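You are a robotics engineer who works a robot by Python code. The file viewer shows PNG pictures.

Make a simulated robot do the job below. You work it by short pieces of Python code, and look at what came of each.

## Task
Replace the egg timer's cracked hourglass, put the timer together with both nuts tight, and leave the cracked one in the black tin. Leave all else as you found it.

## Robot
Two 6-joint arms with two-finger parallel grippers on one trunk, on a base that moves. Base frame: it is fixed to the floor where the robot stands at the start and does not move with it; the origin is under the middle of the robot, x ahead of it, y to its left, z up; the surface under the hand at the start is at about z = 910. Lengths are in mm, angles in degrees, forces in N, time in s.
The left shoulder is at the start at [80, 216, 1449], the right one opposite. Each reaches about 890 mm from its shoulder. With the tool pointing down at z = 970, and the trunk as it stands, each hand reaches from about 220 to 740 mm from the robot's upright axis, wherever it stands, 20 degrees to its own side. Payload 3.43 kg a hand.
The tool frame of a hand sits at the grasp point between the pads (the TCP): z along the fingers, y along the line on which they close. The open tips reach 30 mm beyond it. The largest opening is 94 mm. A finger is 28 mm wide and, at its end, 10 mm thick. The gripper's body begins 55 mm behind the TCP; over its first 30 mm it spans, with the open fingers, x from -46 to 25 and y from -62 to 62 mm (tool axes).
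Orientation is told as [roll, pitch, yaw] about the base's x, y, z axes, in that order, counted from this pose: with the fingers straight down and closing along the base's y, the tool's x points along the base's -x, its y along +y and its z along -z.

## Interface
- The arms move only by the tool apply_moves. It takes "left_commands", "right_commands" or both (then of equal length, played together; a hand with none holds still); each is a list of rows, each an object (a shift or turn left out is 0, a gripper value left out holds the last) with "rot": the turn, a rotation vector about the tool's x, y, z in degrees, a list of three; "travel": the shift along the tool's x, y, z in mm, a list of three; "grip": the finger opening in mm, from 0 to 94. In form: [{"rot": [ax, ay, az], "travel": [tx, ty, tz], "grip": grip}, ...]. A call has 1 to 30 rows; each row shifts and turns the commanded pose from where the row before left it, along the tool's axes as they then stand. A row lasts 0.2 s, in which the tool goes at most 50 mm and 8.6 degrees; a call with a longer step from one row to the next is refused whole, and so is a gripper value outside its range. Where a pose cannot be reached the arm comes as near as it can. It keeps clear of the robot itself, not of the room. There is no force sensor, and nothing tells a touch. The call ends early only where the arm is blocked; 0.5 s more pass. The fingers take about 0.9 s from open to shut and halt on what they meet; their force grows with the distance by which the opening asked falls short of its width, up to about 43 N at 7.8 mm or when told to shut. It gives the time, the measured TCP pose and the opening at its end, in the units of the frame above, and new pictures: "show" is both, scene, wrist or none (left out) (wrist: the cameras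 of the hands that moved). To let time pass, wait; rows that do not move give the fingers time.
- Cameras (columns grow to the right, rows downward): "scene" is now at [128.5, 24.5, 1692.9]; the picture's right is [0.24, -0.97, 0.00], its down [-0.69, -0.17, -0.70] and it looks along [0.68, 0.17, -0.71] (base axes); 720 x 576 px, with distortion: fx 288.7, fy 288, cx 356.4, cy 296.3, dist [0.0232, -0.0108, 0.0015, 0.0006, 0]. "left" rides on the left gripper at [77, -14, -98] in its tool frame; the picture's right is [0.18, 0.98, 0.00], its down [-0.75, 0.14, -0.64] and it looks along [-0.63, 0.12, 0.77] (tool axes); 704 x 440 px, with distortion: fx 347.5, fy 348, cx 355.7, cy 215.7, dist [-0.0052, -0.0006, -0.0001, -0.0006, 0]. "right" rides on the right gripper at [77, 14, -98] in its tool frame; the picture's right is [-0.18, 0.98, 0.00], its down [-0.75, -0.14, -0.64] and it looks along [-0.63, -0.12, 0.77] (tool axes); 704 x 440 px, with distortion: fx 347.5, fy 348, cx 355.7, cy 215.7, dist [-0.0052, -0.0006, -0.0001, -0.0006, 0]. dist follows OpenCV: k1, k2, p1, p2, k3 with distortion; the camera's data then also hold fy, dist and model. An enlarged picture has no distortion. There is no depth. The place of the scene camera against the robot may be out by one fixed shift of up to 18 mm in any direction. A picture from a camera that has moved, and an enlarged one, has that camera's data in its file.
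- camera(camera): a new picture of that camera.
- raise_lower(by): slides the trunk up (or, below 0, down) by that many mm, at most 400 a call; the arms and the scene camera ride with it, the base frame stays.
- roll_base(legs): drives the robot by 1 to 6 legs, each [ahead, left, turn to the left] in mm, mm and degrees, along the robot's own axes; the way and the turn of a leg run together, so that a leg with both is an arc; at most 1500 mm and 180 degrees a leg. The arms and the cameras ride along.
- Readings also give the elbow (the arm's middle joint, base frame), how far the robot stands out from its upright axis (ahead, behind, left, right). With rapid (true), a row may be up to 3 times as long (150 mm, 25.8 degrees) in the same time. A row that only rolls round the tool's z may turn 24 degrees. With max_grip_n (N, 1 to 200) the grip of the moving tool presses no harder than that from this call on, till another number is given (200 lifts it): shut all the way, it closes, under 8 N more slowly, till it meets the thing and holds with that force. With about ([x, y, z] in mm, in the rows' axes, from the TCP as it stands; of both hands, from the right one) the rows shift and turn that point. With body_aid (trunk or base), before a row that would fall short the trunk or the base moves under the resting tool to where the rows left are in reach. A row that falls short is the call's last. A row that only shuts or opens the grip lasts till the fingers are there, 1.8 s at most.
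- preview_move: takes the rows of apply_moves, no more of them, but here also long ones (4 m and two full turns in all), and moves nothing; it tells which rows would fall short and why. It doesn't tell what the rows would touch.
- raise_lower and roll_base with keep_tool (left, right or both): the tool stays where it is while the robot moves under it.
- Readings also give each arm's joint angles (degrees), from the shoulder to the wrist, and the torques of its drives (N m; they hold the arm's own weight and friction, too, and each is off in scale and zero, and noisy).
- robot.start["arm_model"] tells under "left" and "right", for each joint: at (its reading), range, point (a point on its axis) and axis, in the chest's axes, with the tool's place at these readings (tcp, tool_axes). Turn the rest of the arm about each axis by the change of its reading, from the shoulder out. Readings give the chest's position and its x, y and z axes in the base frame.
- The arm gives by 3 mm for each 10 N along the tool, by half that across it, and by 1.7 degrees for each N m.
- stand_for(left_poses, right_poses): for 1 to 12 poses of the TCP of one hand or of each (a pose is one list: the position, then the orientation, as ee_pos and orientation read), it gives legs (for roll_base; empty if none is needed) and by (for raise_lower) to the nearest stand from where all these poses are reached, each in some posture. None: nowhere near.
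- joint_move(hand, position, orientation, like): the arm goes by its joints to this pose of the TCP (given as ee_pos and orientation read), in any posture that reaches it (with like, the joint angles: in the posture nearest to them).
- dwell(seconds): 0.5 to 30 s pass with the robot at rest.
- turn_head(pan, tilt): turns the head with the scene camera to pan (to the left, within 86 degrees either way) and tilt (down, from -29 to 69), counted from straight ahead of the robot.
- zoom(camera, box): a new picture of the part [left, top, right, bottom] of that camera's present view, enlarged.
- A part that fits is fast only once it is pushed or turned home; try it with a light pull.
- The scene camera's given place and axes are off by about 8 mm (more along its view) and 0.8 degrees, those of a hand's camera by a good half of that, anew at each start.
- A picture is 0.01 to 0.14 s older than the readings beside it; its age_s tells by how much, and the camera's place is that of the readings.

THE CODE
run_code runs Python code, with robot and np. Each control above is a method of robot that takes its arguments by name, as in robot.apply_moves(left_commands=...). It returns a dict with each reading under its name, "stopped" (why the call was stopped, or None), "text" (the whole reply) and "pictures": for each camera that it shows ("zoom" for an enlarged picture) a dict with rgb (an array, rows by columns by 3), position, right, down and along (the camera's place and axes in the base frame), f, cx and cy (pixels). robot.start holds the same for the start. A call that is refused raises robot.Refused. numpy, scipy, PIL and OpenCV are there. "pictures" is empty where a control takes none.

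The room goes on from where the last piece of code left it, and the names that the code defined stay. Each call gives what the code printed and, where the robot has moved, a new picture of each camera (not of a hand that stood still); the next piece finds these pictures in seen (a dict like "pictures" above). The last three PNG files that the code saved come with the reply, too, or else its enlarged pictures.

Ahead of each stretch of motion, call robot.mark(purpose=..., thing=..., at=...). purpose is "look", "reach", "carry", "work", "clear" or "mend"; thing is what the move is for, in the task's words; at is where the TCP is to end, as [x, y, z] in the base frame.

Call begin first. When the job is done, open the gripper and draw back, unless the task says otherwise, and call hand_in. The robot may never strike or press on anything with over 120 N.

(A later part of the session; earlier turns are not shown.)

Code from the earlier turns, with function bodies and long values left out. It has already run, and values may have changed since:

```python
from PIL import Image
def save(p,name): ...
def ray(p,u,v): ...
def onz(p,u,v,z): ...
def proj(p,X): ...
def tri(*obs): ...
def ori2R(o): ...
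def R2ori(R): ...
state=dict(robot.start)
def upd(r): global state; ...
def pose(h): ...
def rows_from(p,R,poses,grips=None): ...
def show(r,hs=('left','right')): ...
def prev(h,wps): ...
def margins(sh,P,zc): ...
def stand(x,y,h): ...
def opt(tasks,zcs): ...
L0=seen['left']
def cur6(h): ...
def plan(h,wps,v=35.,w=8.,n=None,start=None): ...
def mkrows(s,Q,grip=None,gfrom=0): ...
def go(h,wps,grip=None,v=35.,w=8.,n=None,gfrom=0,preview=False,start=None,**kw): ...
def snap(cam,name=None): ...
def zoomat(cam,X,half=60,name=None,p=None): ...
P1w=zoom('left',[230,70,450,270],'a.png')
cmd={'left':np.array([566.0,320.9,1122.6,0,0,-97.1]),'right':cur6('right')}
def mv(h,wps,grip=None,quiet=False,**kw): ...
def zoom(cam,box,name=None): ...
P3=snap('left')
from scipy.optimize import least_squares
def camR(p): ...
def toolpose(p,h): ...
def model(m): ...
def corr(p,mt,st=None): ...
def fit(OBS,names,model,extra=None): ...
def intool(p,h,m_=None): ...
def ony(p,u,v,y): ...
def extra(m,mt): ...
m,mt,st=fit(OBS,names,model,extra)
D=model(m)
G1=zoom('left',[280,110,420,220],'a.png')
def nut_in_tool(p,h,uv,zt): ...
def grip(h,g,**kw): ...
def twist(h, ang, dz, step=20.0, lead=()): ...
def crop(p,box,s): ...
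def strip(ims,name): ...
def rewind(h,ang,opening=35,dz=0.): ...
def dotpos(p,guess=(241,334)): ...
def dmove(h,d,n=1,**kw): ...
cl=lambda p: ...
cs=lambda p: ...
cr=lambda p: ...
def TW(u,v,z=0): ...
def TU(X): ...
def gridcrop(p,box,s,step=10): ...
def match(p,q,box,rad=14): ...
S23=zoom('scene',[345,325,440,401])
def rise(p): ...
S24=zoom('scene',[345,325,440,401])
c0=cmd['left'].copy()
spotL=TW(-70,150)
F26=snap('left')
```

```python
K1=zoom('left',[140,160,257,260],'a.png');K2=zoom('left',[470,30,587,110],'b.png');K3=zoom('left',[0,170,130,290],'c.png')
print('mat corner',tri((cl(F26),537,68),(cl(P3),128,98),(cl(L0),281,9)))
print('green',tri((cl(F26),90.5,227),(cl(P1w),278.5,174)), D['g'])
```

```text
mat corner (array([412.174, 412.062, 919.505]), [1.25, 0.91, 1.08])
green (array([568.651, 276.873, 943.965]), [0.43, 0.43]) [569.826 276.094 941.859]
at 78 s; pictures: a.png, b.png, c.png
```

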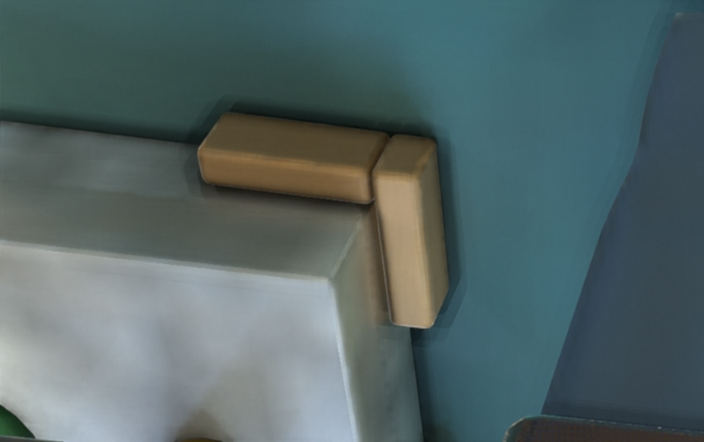

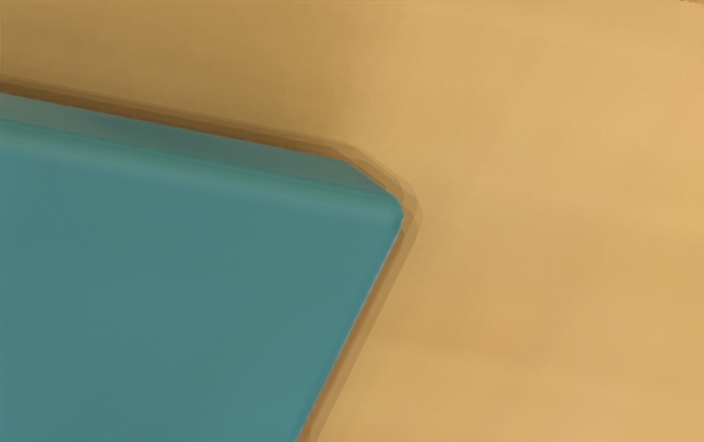

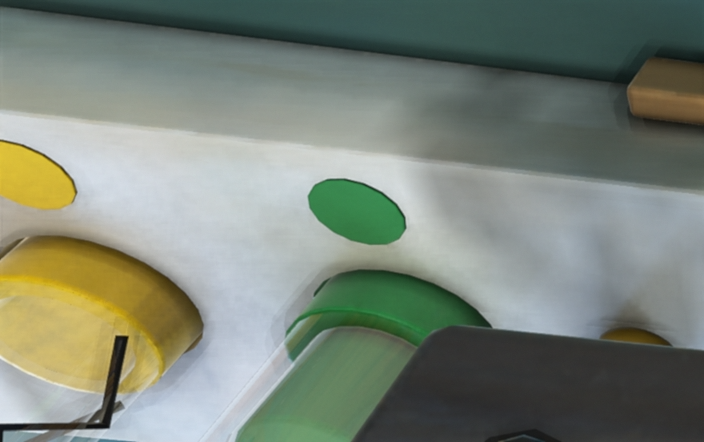

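```python
def onu(p,u,v,U):
    o,d=ray(p,u,v);n=np.array([np.cos(np.radians(m['yaw'])),np.sin(np.radians(m['yaw'])),0]);c=TW(U,0)
    return o+d*((c-o)@n)/(d@n)
q=cl(K3);print('top edge',TU(onu(q,300,144,-32)),'bottom edge',TU(onu(q,300,44,-32)),'dot',TU(onu(q,357,211,-21.4)))
q=cl(K1);print('top corner',TU(onu(q,331,279,-32)),'bottom',TU(onu(q,100,133,-32)))
```

```text
top edge [-32.     35.02  943.852] bottom edge [-32.     24.471 925.1  ] dot [-21.4    38.306 943.56 ]
top corner [-32.     85.425 943.468] bottom [-32.     54.57  924.671]
at 78 s; pictures: none, as the robot has not moved
```

```python
tz=toolpose(K3,'left')[0][2];print(tz)
dmove('left',[0,0,-(tz-30-923.5)],n=3)
G27=zoom('left',[280,110,420,220],'a.png')
print(cmd['left'])
```

```text
963.0666354334152
t 78.9 stopped None
left [484.0, 362.0, 955.1] [0.0, 0.5, 21.6] grip 23.4 
  q [-2.5, 26.4, 0.0, 63.6, -0.1, -90.5, -12.3] 
  tq [0.13, 10.06, -0.45, 5.0, 0.16, 0.08, -0.02]
chest [123.1, -143.4, 1505.3]
  meas-cmd [-0.357 -1.061  2.667  0.     0.5    0.6  ]
[484.357 363.061 952.433   0.      0.     21.   ]
at 79 s; pictures: scene, left, a.png
```

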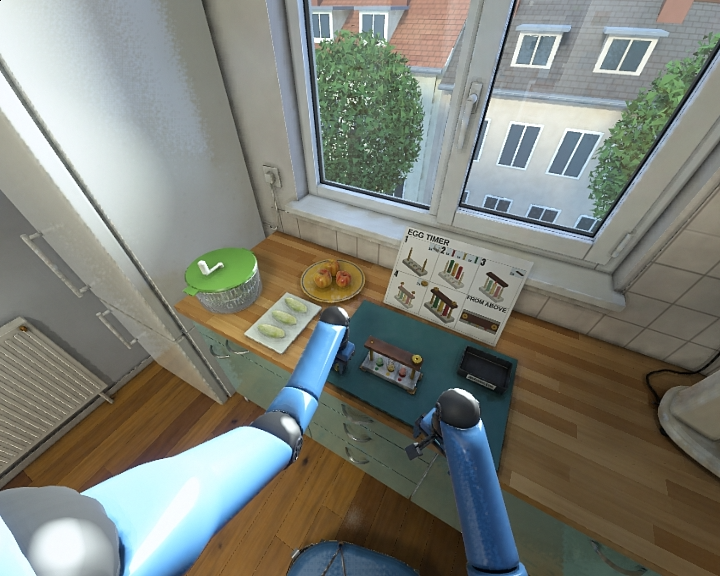

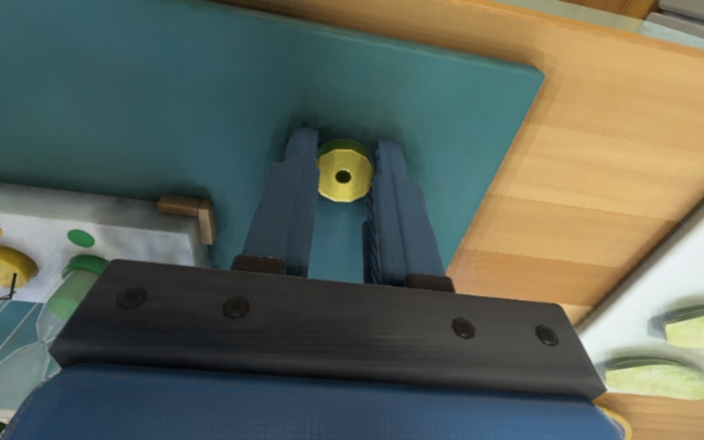

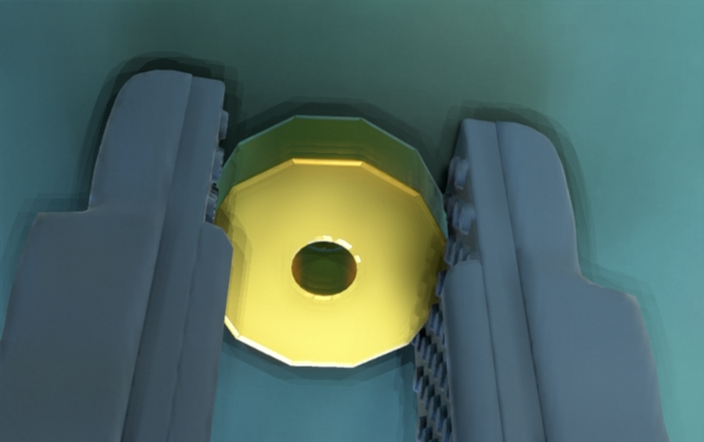

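```python
robot.mark(purpose='clear',thing='left nut',at=[484,363,1000])
r=upd(robot.apply_moves(left_commands=[{'travel':[0,0,-1.8]},{'grip':40.}]));cmd['left'][2]+=1.8
NL1=zoom('left',[280,110,420,220],'a.png');restL=cmd['left'].copy()
robot.mark(purpose='reach',thing='right nut',at=[627,183,1070])
mv('left',[[486,362,1000,0,0,10],[510,347,1070,0,0,-20],[570,275,1106,0,0,-80],[618,197,1104,0,0,-135],[626.5,183,1094,0,0,-155]],w=8.3)
H1=zoom('left',[280,80,420,190],'b.png');F=snap('left')
```

```text
t 84.7 stopped None
left [630.1, 184.6, 1094.2] [-0.1, -0.5, -155.0] grip 40.4 
  q [-25.9, 40.4, 0.0, 64.7, 0.0, -105.4, -165.4] 
  tq [0.57, 15.61, -0.24, 6.57, 0.04, -0.02, -0.05]
chest [123.6, -143.3, 1505.2]
  meas-cmd [ 3.6  1.6  0.2 -0.1 -0.5  0. ]
at 85 s; pictures: scene, left, a.png, b.png
```

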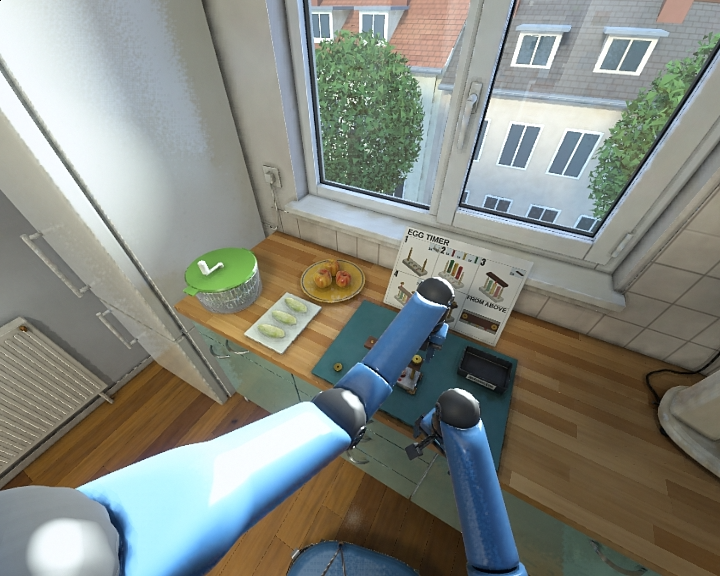

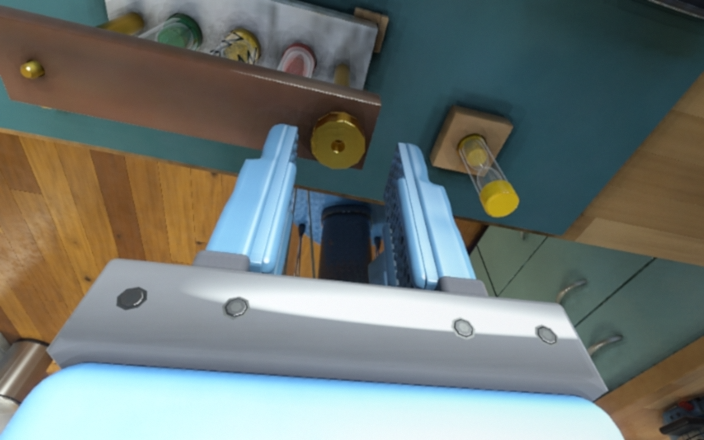

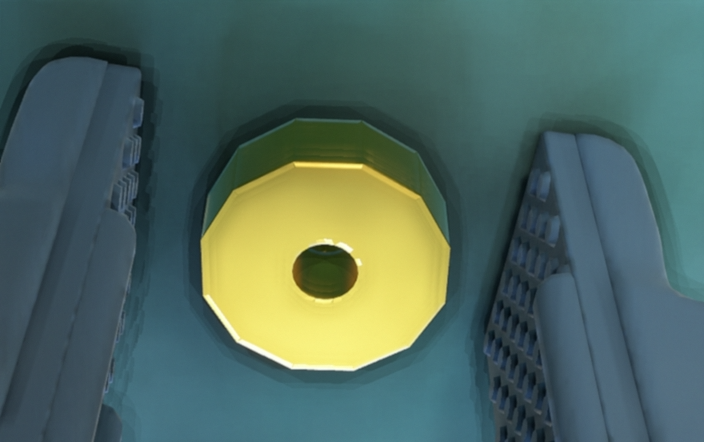

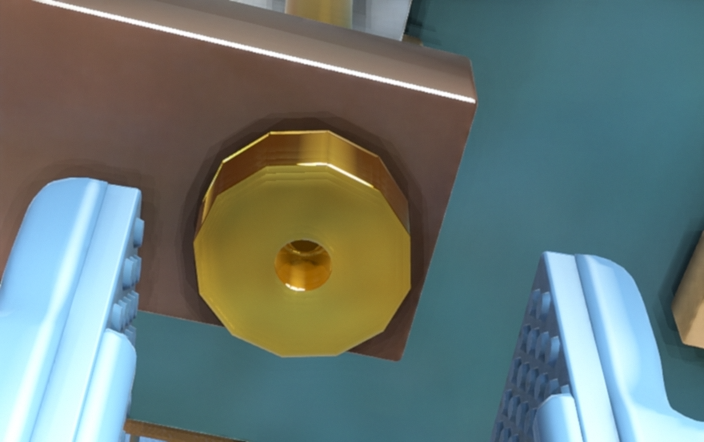

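```python
def fit_nut(p,h,V):
    q=intool(p,h,mt[h])
    def res(x):
        out=[]
        for uv in V:
            P=onz(q,*uv,x[2]);d=P[:2]-x[:2];out.append(np.hypot(*d)-13.05)
            out.append(np.radians(((np.degrees(np.arctan2(d[1],d[0]))-x[3]+15)%30)-15)*13.05)
        return out
    best=min((least_squares(res,[*np.mean([onz(q,*uv,30)[:2] for uv in V],0),30,a0]) for a0 in (0,10,20)),key=lambda s:s.cost)
    return best.x,np.sqrt(2*best.cost/len(V))
VR=[(267,166),(327,163),(379,190),(410,236),(410,289),(384,333),(336,355),(280,356),(232,334),(199,292),(194,240),(217,195)]
print(fit_nut(H1,'left',VR))
VG1=[(304,149),(368,156),(423,194),(445,248),(434,300),(393,342),(333,357),(274,350),(223,318),(196,268),(205,214),(246,170)]
print(fit_nut(G1,'left',VG1))
print(fit_nut(NL1,'left',[(295,163),(363,165),(420,197),(450,247),(446,303),(411,348),(355,370),(291,368),(235,340),(202,294),(202,237),(236,189)]))
t,R=toolpose(H1,'left');print(t,t[2]-1049.25,onz(intool(H1,'left',mt['left']),303,265,t[2]-1049.25))
H1s=zoom('left',[410,95,560,225],'a.png');H1p=zoom('left',[0,20,117,110],'b.png');H1b=zoom('left',[90,0,400,130],'c.png')
```

```text
(array([ 0.05 , -2.948, 45.359,  3.965]), np.float64(0.15848498902944866))
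(array([ 0.248, -0.466, 21.303, 14.603]), np.float64(0.23722663826131232))
(array([ 0.936,  0.028, 17.973,  7.971]), np.float64(0.17612689915724258))
[ 629.038  183.991 1094.099] 44.849240524669995 [ 0.319 -2.982 44.849]
at 85 s; pictures: a.png, b.png, c.png
```

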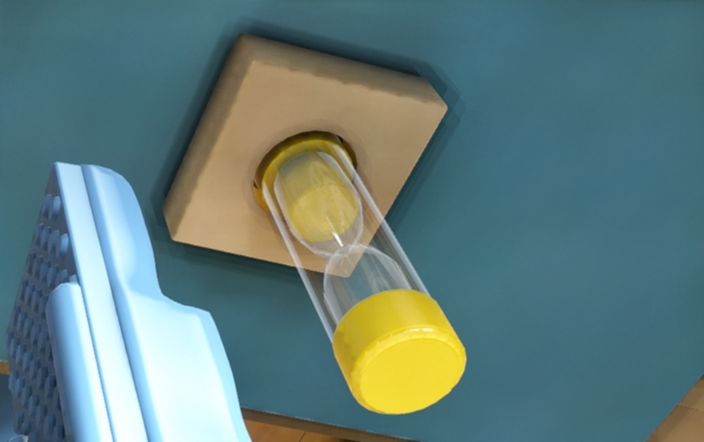

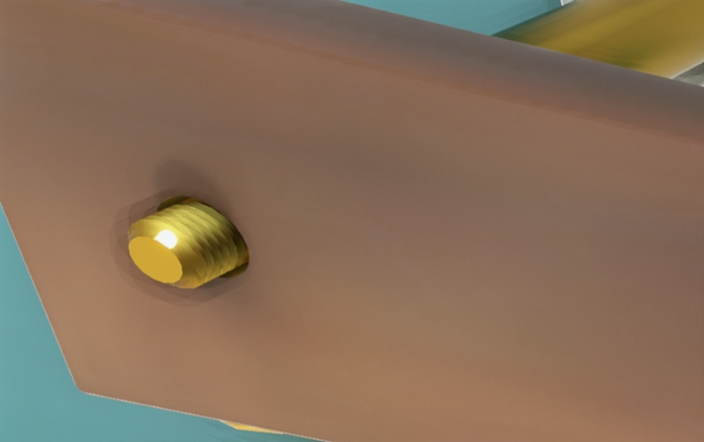

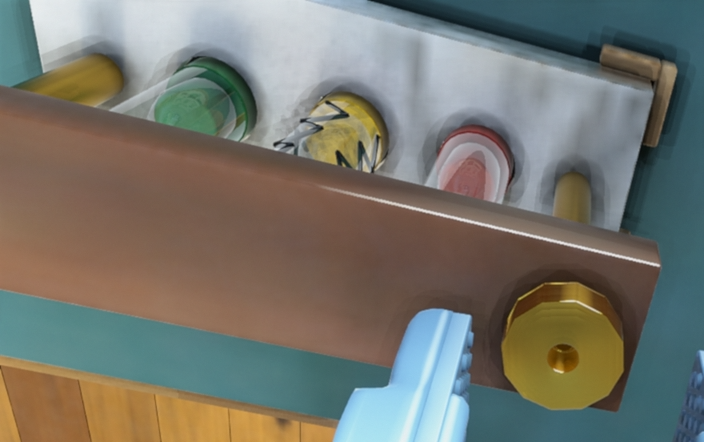

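```python
Rc=ori2R(cmd['left'][3:]);d=Rc@np.array([0.1,-2.95,26.0]);c0=cmd['left'].copy()
mv('left',[[*(c0[:3]+d*[1,1,.4]),0,0,-157.5],[*(c0[:3]+d),0,0,-158]],v=10,grip=36)
H2=zoom('left',[280,110,420,220],'a.png')
print('expected',proj(intool(H2,'left',mt['left']),[0,0,19]))
```

```text
t 85.7 stopped None
left [627.0, 185.6, 1068.4] [-0.1, -0.5, -157.7] grip 36.5 
  q [-25.6, 39.5, 0.0, 61.7, 0.0, -101.6, -168.4] 
  tq [0.62, 14.68, 0.25, 7.16, 0.07, -0.1, 0.03]
chest [123.5, -143.2, 1505.2]
  meas-cmd [ 1.656 -0.116  0.4   -0.1   -0.5    0.3  ]
expected [324.178 273.412]
at 86 s; pictures: scene, left, a.png
```

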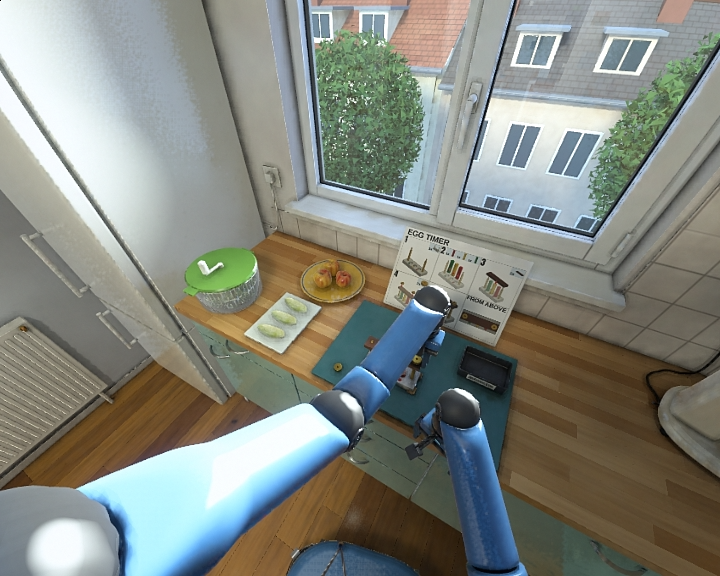

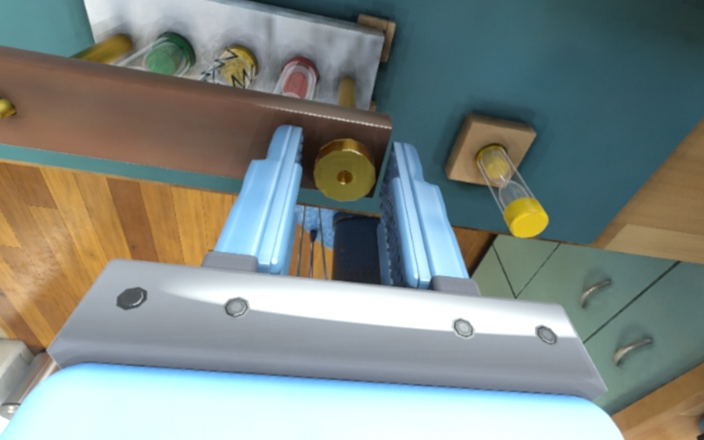

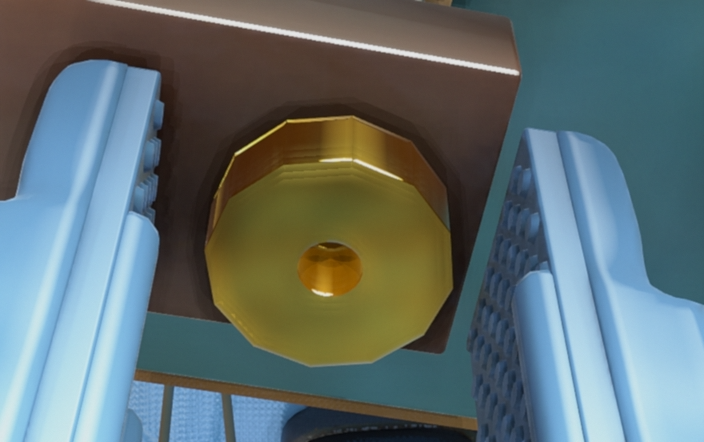

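```python
robot.mark(purpose='work',thing='right nut',at=[627,185,1074])
grip('left',0,max_grip_n=200)
H3=zoom('left',[280,110,420,220],'a.png')
twist('left',30,0,step=10)
twist('left',305,1.15,step=22.5)
H4=zoom('left',[280,110,420,220],'b.png');T4=zoom('scene',[345,325,440,401],'c.png')
```

```text
t 86.7 stopped None
left [626.6, 185.9, 1068.4] [0.0, -0.5, -157.8] grip 24.5 
  q [-25.5, 39.5, 0.0, 61.6, 0.1, -101.5, -168.5] 
  tq [1.65, 15.3, -0.49, 6.81, -0.2, -0.02, 0.04]
chest [123.5, -142.5, 1504.5]
t 87.6 stopped None
left [626.4, 186.0, 1068.5] [-0.1, -0.4, -127.4] grip 24.5 
  q [-25.5, 39.4, 0.0, 61.9, 0.3, -101.5, -138.3] 
  tq [0.14, 13.68, -0.2, 6.3, -0.01, -0.25, 0.05]
chest [124.3, -142.9, 1505.8]
  meas-cmd [ 1.056  0.284  0.5   -0.1   -0.4    0.6  ]
t 90.9 stopped None
left [626.5, 185.3, 1069.0] [0.2, -0.2, 177.3] grip 24.5 
  q [-25.5, 39.1, 0.0, 62.4, 0.2, -101.8, 166.5] 
  tq [2.92, 14.99, -0.47, 7.24, -0.14, -0.31, 0.01]
chest [124.7, -143.4, 1503.8]
  meas-cmd [ 1.156 -0.416 -0.15   0.2   -0.2    0.3  ]
at 91 s; pictures: scene, left, a.png, b.png, c.png
```

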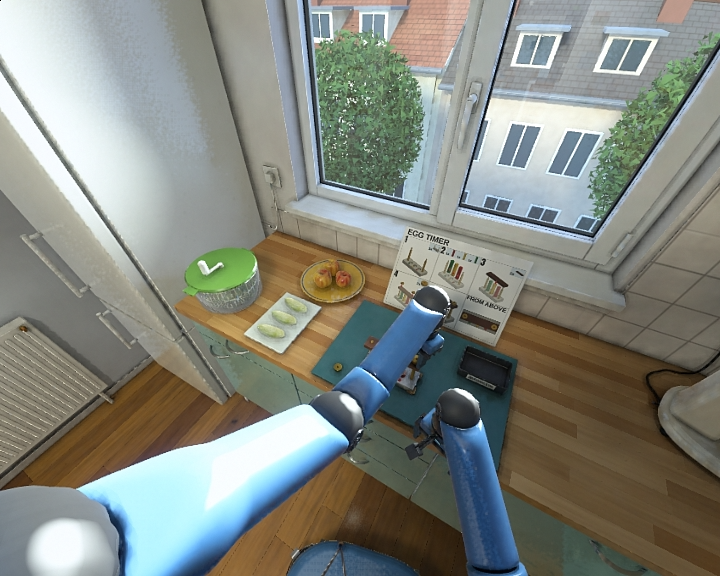

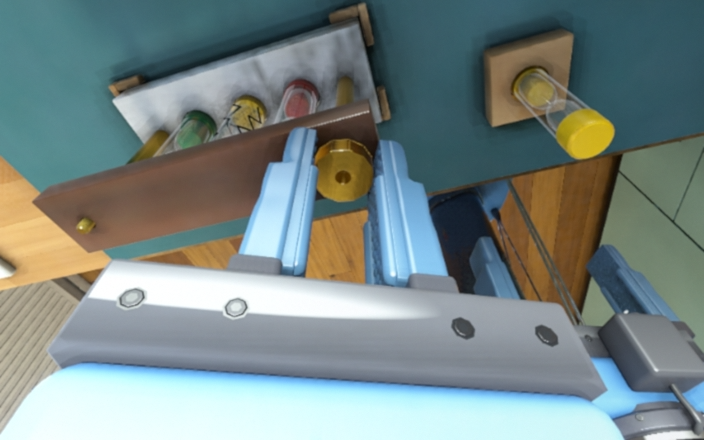

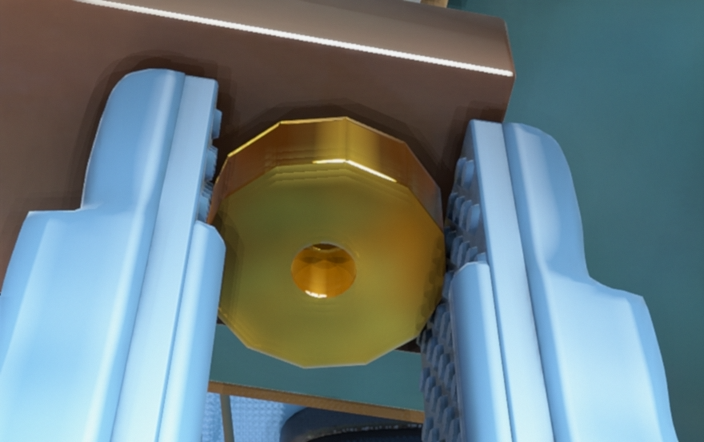

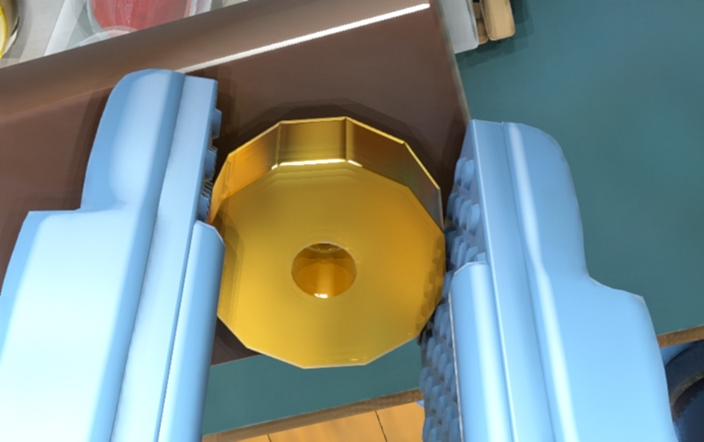

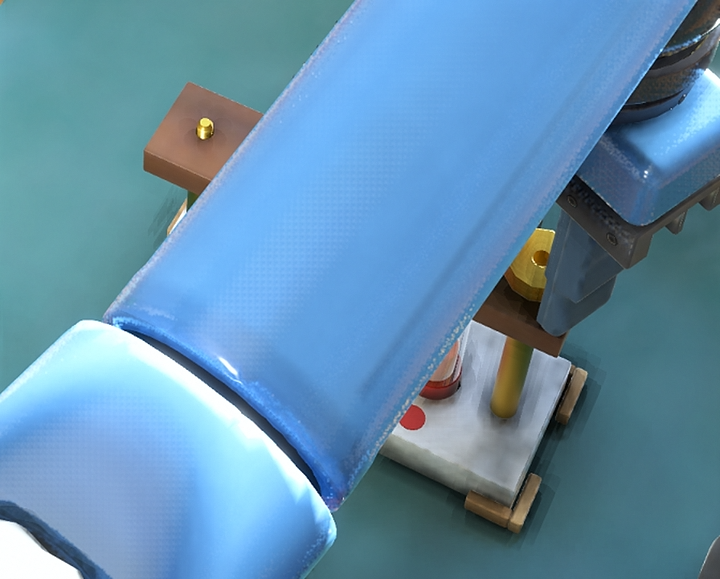

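```python
Hs=[]
for i in range(3):
    rewind('left',-335)
    Hs.append(zoom('left',[280,110,420,220]))
    grip('left',0)
    r=twist('left',335,1.15,step=22.8)
    Hs.append(zoom('left',[280,110,420,220]))
    if r['stopped'] or r['left_grip_width']<20: break
o=Image.new('RGB',(704*2,442*3))
for i,p in enumerate(Hs): o.paste(Image.fromarray(p['rgb']),(704*(i%2),442*(i//2)))
o.save('a.png');T5=zoom('scene',[345,325,440,401],'c.png')
```

```text
t 95.1 stopped None
left [626.8, 185.3, 1069.1] [0.0, -0.5, -157.8] grip 34.7 
  q [-25.6, 39.4, 0.0, 61.9, 0.1, -101.8, -168.6] 
  tq [1.09, 15.55, -0.37, 6.76, 0.1, 0.03, 0.03]
chest [124.3, -143.1, 1503.9]
  meas-cmd [ 1.456 -0.416 -0.05   0.    -0.5    0.2  ]
t 95.9 stopped None
left [626.4, 186.1, 1068.6] [0.1, -0.4, -157.7] grip 23.0 
  q [-25.6, 39.5, 0.0, 61.7, 0.2, -101.6, -168.5] 
  tq [0.54, 15.08, -0.16, 6.85, 0.12, -0.06, -0.07]
chest [124.3, -143.0, 1503.9]
t 99.5 stopped None
left [627.5, 185.9, 1069.7] [0.2, -0.1, 177.2] grip 23.2 
  q [-25.5, 39.2, 0.0, 62.4, 0.2, -101.7, 166.5] 
  tq [2.12, 15.47, -0.54, 6.73, -0.17, -0.16, -0.01]
chest [124.8, -143.3, 1503.9]
  meas-cmd [ 2.156  0.184 -0.6    0.2   -0.1    0.2  ]
t 103.7 stopped None
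left [627.0, 185.5, 1070.0] [-0.3, -0.4, -157.9] grip 35.0 
  q [-25.7, 39.5, 0.0, 61.9, -0.1, -102.0, -168.6] 
  tq [1.36, 15.15, -0.29, 6.87, 0.1, -0.01, 0.03]
chest [124.3, -143.1, 1503.9]
  meas-cmd [ 1.656 -0.216 -0.3   -0.3   -0.4    0.1  ]
t 104.7 stopped None
left [628.0, 186.9, 1072.8] [0.2, -0.2, -157.9] grip 24.5 
  q [-25.5, 39.3, 0.0, 62.5, 0.3, -102.0, -168.6] 
  tq [-0.38, 14.24, -0.39, 6.39, 0.29, -0.12, -0.05]
chest [122.7, -141.5, 1505.0]
t 108.3 stopped None
left [626.2, 186.2, 1072.0] [0.0, -0.2, 177.4] grip 24.5 
  q [-25.6, 39.4, 0.0, 62.5, 0.1, -102.0, 166.7] 
  tq [2.25, 13.21, -0.33, 6.02, -0.09, -0.12, 0.07]
chest [123.3, -143.7, 1504.3]
  meas-cmd [ 0.856  0.484  0.55   0.    -0.2    0.4  ]
t 112.2 stopped None
left [625.3, 185.6, 1071.6] [0.0, -0.4, -157.9] grip 34.8 
  q [-25.5, 39.5, 0.0, 62.3, 0.2, -102.1, -168.6] 
  tq [0.01, 15.21, -0.29, 7.48, -0.06, -0.12, -0.02]
chest [123.3, -143.3, 1504.3]
  meas-cmd [-0.044 -0.116  0.15   0.    -0.4    0.1  ]
t 113.3 stopped None
left [625.3, 185.4, 1071.5] [0.0, -0.3, -157.4] grip 22.9 
  q [-25.5, 39.2, 0.0, 62.9, 0.2, -102.3, -168.3] 
  tq [1.1, 16.28, -0.43, 7.08, -0.13, -0.4, -0.05]
chest [126.1, -143.3, 1504.2]
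t 117.0 stopped None
left [626.6, 184.6, 1073.4] [0.0, -0.1, 177.5] grip 22.9 
  q [-25.6, 39.4, 0.0, 62.6, 0.0, -102.2, 166.8] 
  tq [2.38, 16.48, -0.24, 7.37, -0.19, -0.14, -0.04]
chest [124.1, -144.1, 1505.1]
  meas-cmd [ 1.256 -1.116  0.8    0.    -0.1    0.5  ]
at 117 s; pictures: scene, left, a.png, c.png
```

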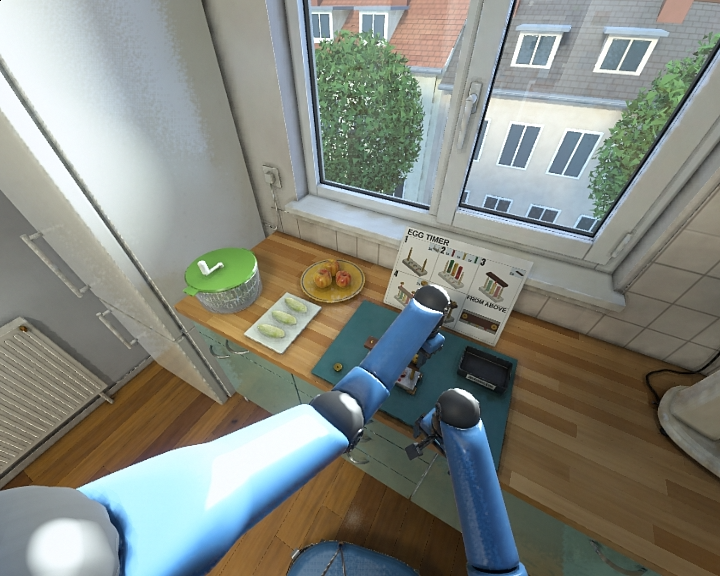

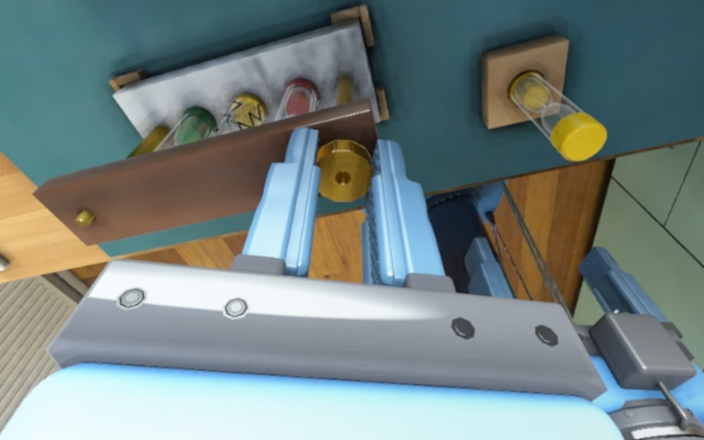

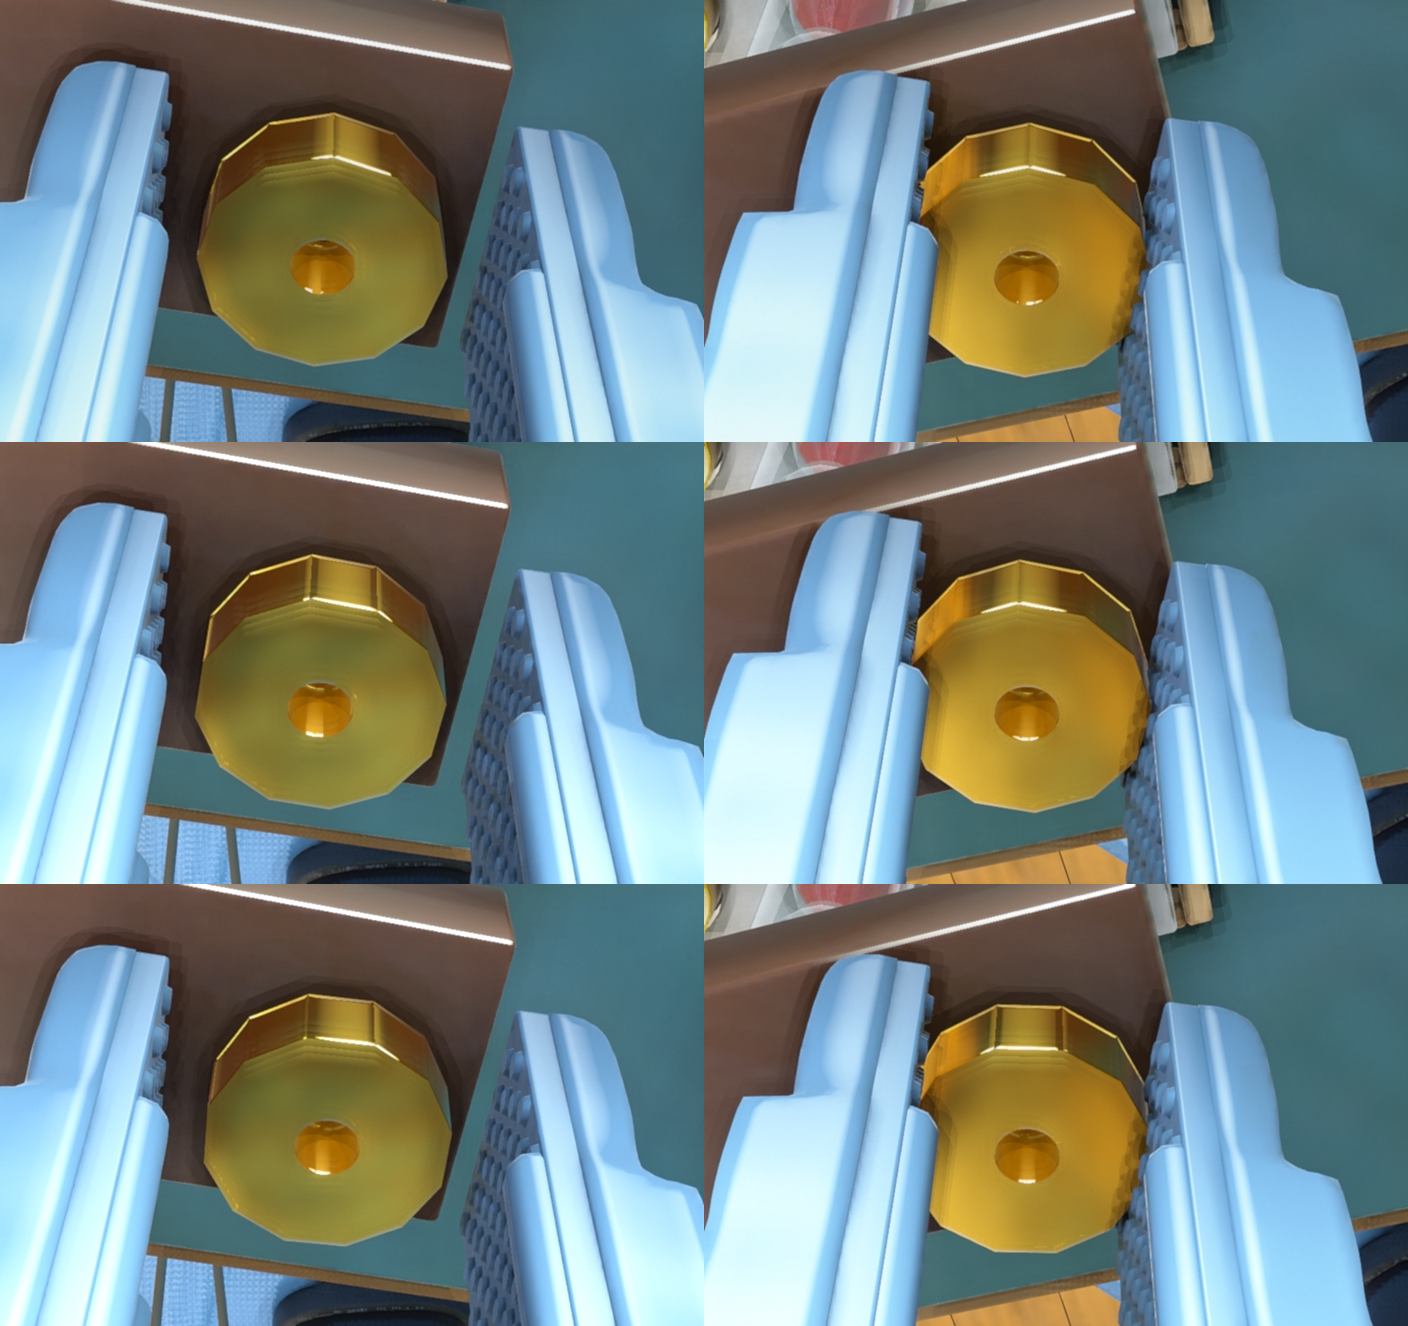

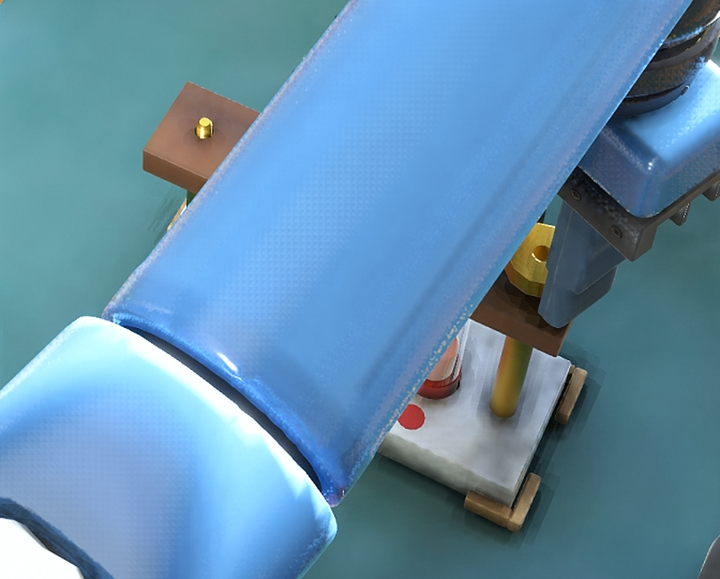

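```python
rewind('left',-335,dz=-0.7)
H5=zoom('left',[280,110,420,220],'a.png')
grip('left',0,max_grip_n=30)
twist('left',262,3.4,step=21)
dmove('left',[0,0,3],n=3,max_grip_n=20)
H6=zoom('left',[280,110,420,220],'b.png');T6=zoom('scene',[400,345,440,377],'c.png')
```

```text
t 121.2 stopped None
left [626.2, 184.5, 1073.9] [0.0, -0.4, -157.5] grip 35.1 
  q [-25.6, 39.5, 0.0, 62.4, 0.0, -102.4, -168.1] 
  tq [1.15, 15.58, -0.16, 6.68, 0.07, 0.06, -0.03]
chest [123.9, -143.7, 1505.1]
  meas-cmd [ 0.856 -1.216  2.     0.    -0.4    0.5  ]
t 122.6 stopped None
left [626.8, 184.9, 1073.8] [0.1, -0.5, -157.4] grip 24.8 
  q [-25.5, 39.6, 0.0, 62.2, 0.2, -102.3, -168.3] 
  tq [0.96, 16.23, -0.42, 7.4, -0.07, 0.04, 0.01]
chest [123.8, -143.6, 1505.0]
t 126.3 stopped None
left [625.9, 185.3, 1077.1] [0.5, 0.0, 104.8] grip 24.8 
  q [-25.6, 39.5, 0.0, 63.1, 0.0, -103.1, 94.1] 
  tq [0.23, 15.23, -0.21, 6.5, -0.01, -0.07, -0.05]
chest [124.0, -143.7, 1505.1]
  meas-cmd [ 0.556 -0.416  1.8    0.5    0.     0.8  ]
t 127.3 stopped None
left [625.3, 186.2, 1078.8] [0.5, 0.0, 104.3] grip 24.9 
  q [-25.5, 39.6, 0.0, 63.3, 0.0, -103.5, 93.5] 
  tq [0.21, 15.98, -0.32, 6.9, 0.05, 0.0, 0.02]
chest [123.9, -143.6, 1505.1]
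  meas-cmd [-0.044  0.484  0.5    0.5    0.     0.3  ]
at 127 s; pictures: scene, left, a.png, b.png, c.png
```

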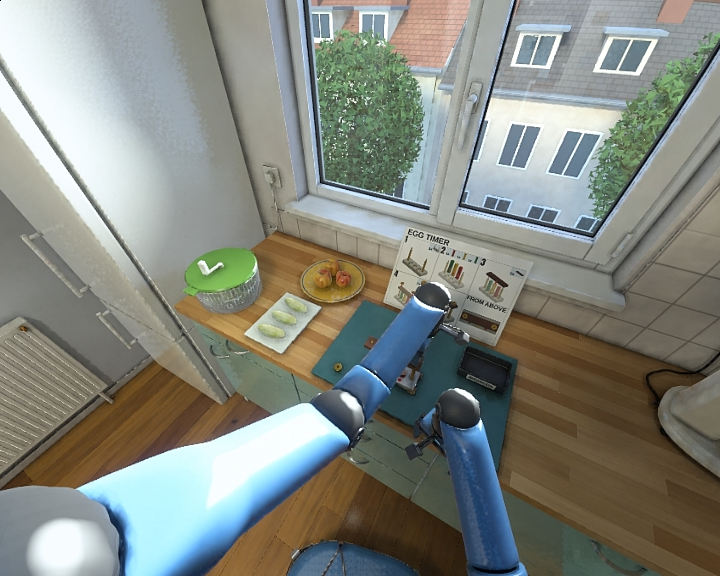

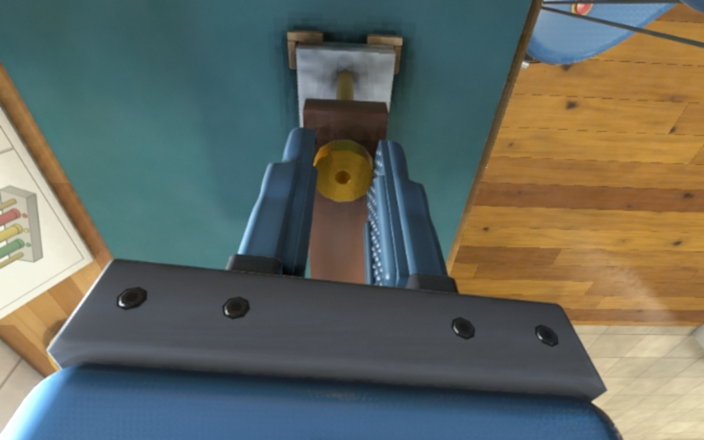

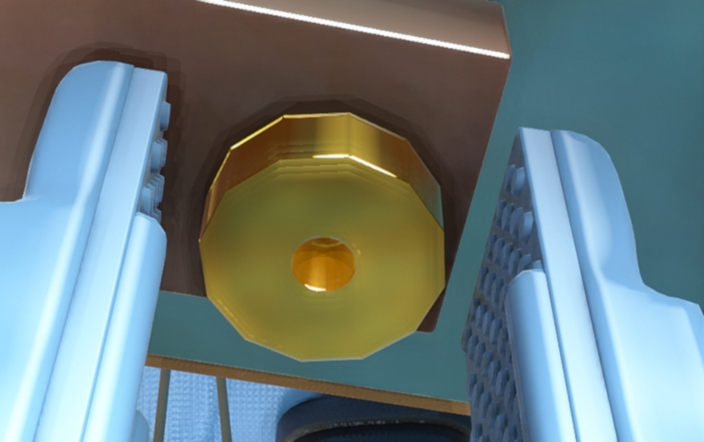

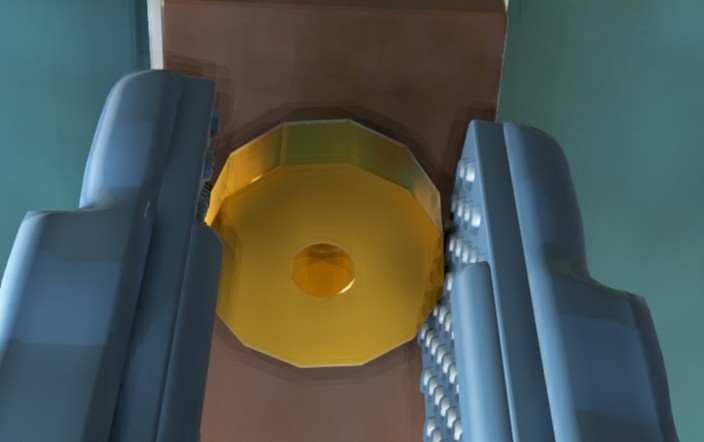

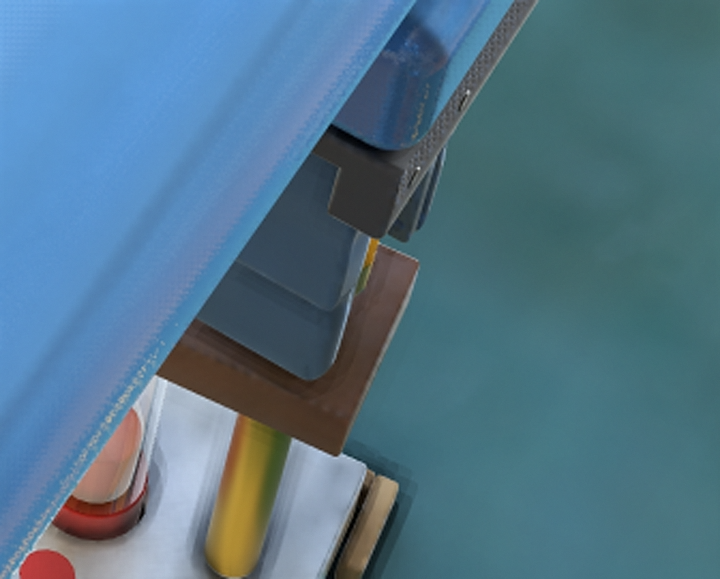

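```python
spotR=TW(-85,0);c0=cmd['left'].copy();postR_cmd=c0[:2].copy()
robot.mark(purpose='carry',thing='right nut',at=[float(spotR[0]),float(spotR[1]),954])
mv('left',[[c0[0],c0[1],c0[2]+10,0,0,104]],n=4)
H7=zoom('left',[280,80,420,220],'a.png')
if state['left_grip_width']>20:
    wp=[[612,186,1094,0,0,98],[568,198,1085,0,0,75],[532,214,1030,0,0,42],[spotR[0],spotR[1],975,0,0,24],[spotR[0],spotR[1],961,0,0,21]]
    mv('left',wp,preview=True)
    mv('left',wp,v=28)
    H8=zoom('left',[280,110,420,220],'b.png');F=snap('left')
```

```text
t 128.6 stopped None
left [626.5, 186.1, 1089.4] [0.5, 0.0, 104.3] grip 24.9 
  q [-25.5, 40.1, 0.0, 64.3, 0.0, -104.9, 93.5] 
  tq [0.92, 15.49, -0.08, 7.11, 0.03, -0.01, 0.0]
chest [123.9, -143.6, 1505.1]
  meas-cmd [1.156 0.384 1.1   0.5   0.    0.3  ]
11 every row is in reach
t 131.2 stopped None
left [524.1, 217.1, 961.2] [0.2, 0.1, 21.5] grip 24.9 
  q [-19.8, 21.2, 0.0, 73.0, -0.2, -94.4, 5.0] 
  tq [1.07, 11.07, -0.5, 7.23, 0.0, -0.13, 0.0]
chest [124.7, -141.8, 1505.1]
  meas-cmd [-0.02  -0.552  0.2    0.2    0.1    0.5  ]
at 131 s; pictures: scene, left, a.png, b.png
```

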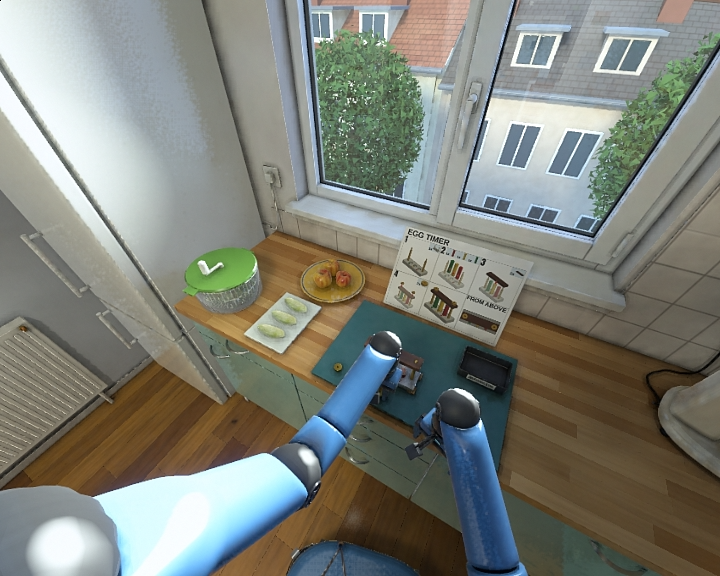

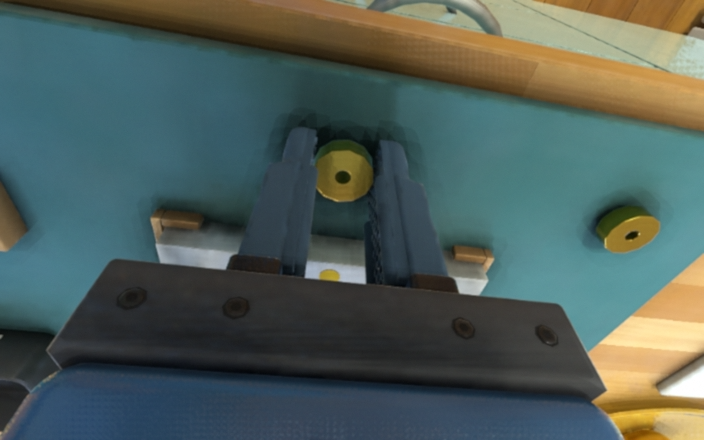

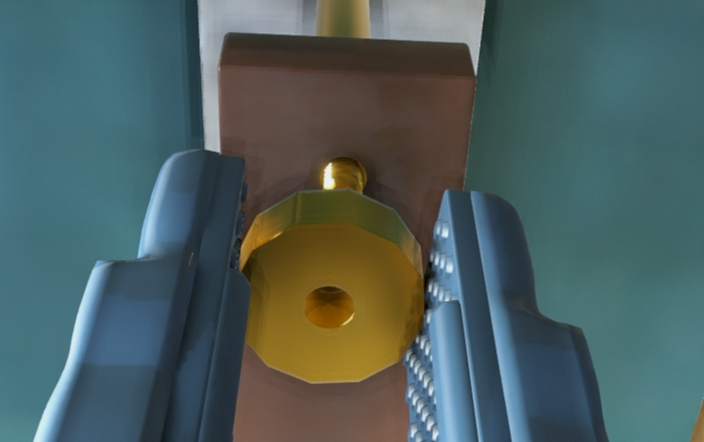

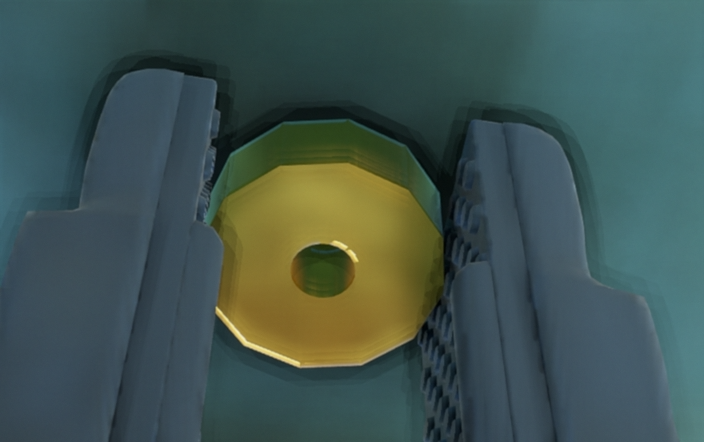

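```python
dmove('left',[0,0,-7.0],n=2)
robot.mark(purpose='clear',thing='right nut',at=[524,218,1000])
grip('left',40)
NR1=zoom('left',[280,110,420,220],'a.png');restR=cmd['left'].copy()
gp=TW(0,15)-[1.0,0.3,0]
robot.mark(purpose='reach',thing='top bar of the egg timer',at=[float(gp[0]),float(gp[1]),1046])
wp=[[spotR[0],spotR[1],1000,0,0,19],[530,222,1060,0,0,-5],[570,245,1088,0,0,-45],[gp[0],gp[1],1082,0,0,-69]]
mv('left',wp,preview=True)
mv('left',wp,grip=58,gfrom=2)
B1=zoom('left',[220,0,470,280],'b.png')
```

```text
t 131.8 stopped None
left [524.7, 217.1, 956.6] [0.2, 0.0, 21.7] grip 24.9 
  q [-19.8, 21.0, 0.0, 72.4, -0.2, -93.5, 5.1] 
  tq [0.96, 10.49, -0.6, 5.73, 0.06, -0.13, -0.04]
chest [124.7, -141.9, 1505.1]
  meas-cmd [ 0.58  -0.552  2.6    0.2    0.     0.7  ]
t 132.6 stopped None
left [523.4, 217.1, 954.7] [0.0, 0.6, 21.8] grip 39.8 
  q [-19.6, 21.4, 0.0, 71.6, 0.1, -93.5, 5.0] 
  tq [0.54, 11.26, -0.58, 6.88, 0.09, -0.08, 0.05]
chest [124.9, -141.7, 1505.0]
13 every row is in reach
t 136.0 stopped None
left [596.2, 262.8, 1083.8] [-0.6, -0.2, -68.6] grip 57.8 
  q [-17.3, 38.0, 0.0, 66.9, 0.1, -105.4, -87.6] 
  tq [0.06, 14.13, -0.37, 6.95, 0.03, -0.05, -0.01]
chest [124.4, -142.1, 1505.1]
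  meas-cmd [-0.895  0.978  1.8   -0.6   -0.2    0.4  ]
at 136 s; pictures: scene, left, a.png, b.png
```

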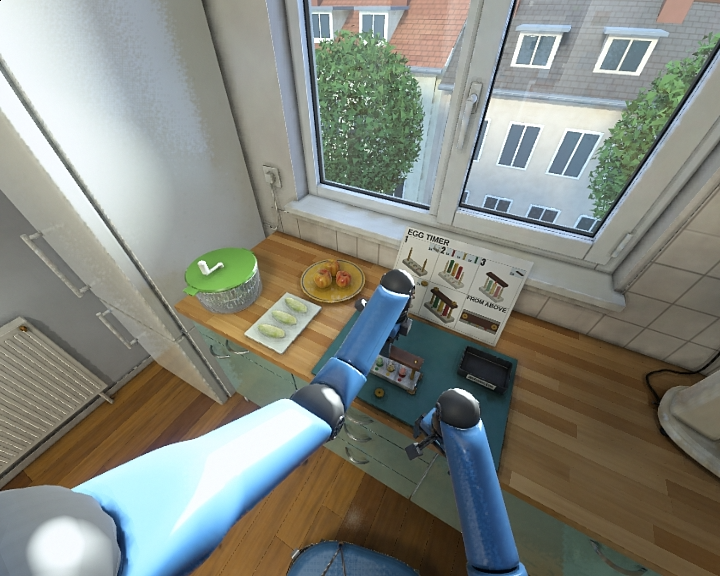

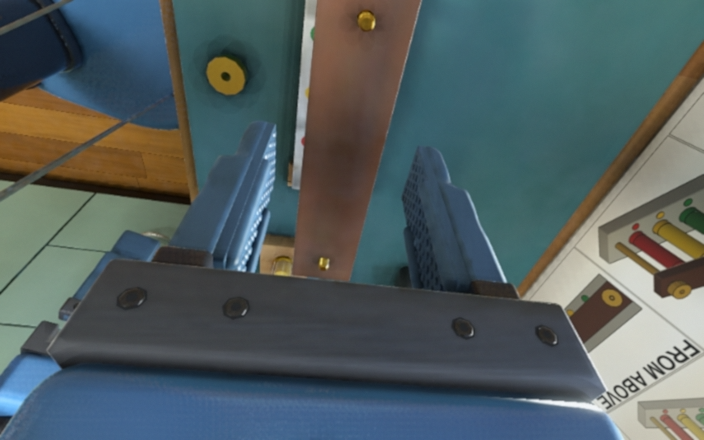

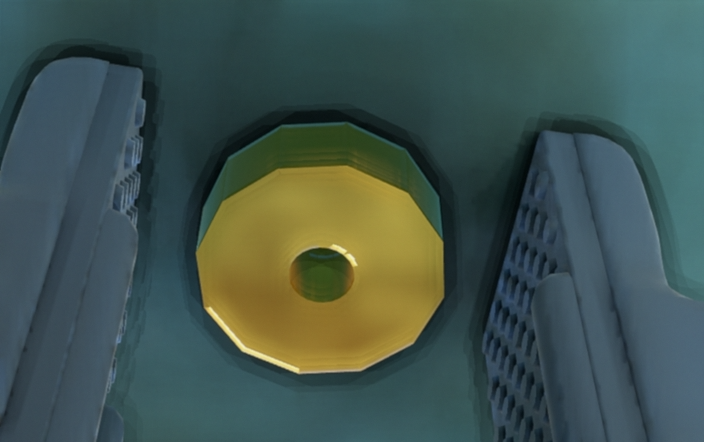

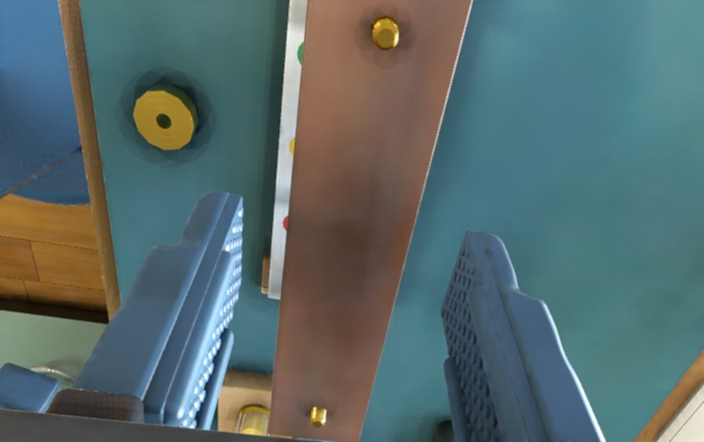

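```python
B1a=zoom('left',[300,0,430,80],'a.png');B1b=zoom('left',[265,215,382,290],'b.png')
t,R=toolpose(B1,'left');print(t,R2ori(R));zp=t[2]-1035.65
q=intool(B1,'left',mt['left'])
for uv in [(307,2),(298,130),(285,260),(269,430),(471,2),(440,140),(400,290),(361,438)]: print(uv,onz(q,*uv,zp))
print(onz(q,385,35,zp-6.5),onz(q,318,421,zp-6.5))
```

```text
[ 597.803  261.425 1082.515] [ -0.451  -0.165 -68.525]
(307, 2) [ 56.907 -18.988  46.865]
(298, 130) [ 27.086 -18.328  46.865]
(285, 260) [-14.027 -18.621  46.865]
(269, 430) [-96.22  -18.803  46.865]
(471, 2) [63.512 18.801 46.865]
(440, 140) [30.954 19.921 46.865]
(400, 290) [-19.23   19.582  46.865]
(361, 438) [-95.155  19.262  46.865]
[54.492 -0.184 40.365] [-80.197  -0.105  40.365]
at 136 s; pictures: a.png, b.png
```

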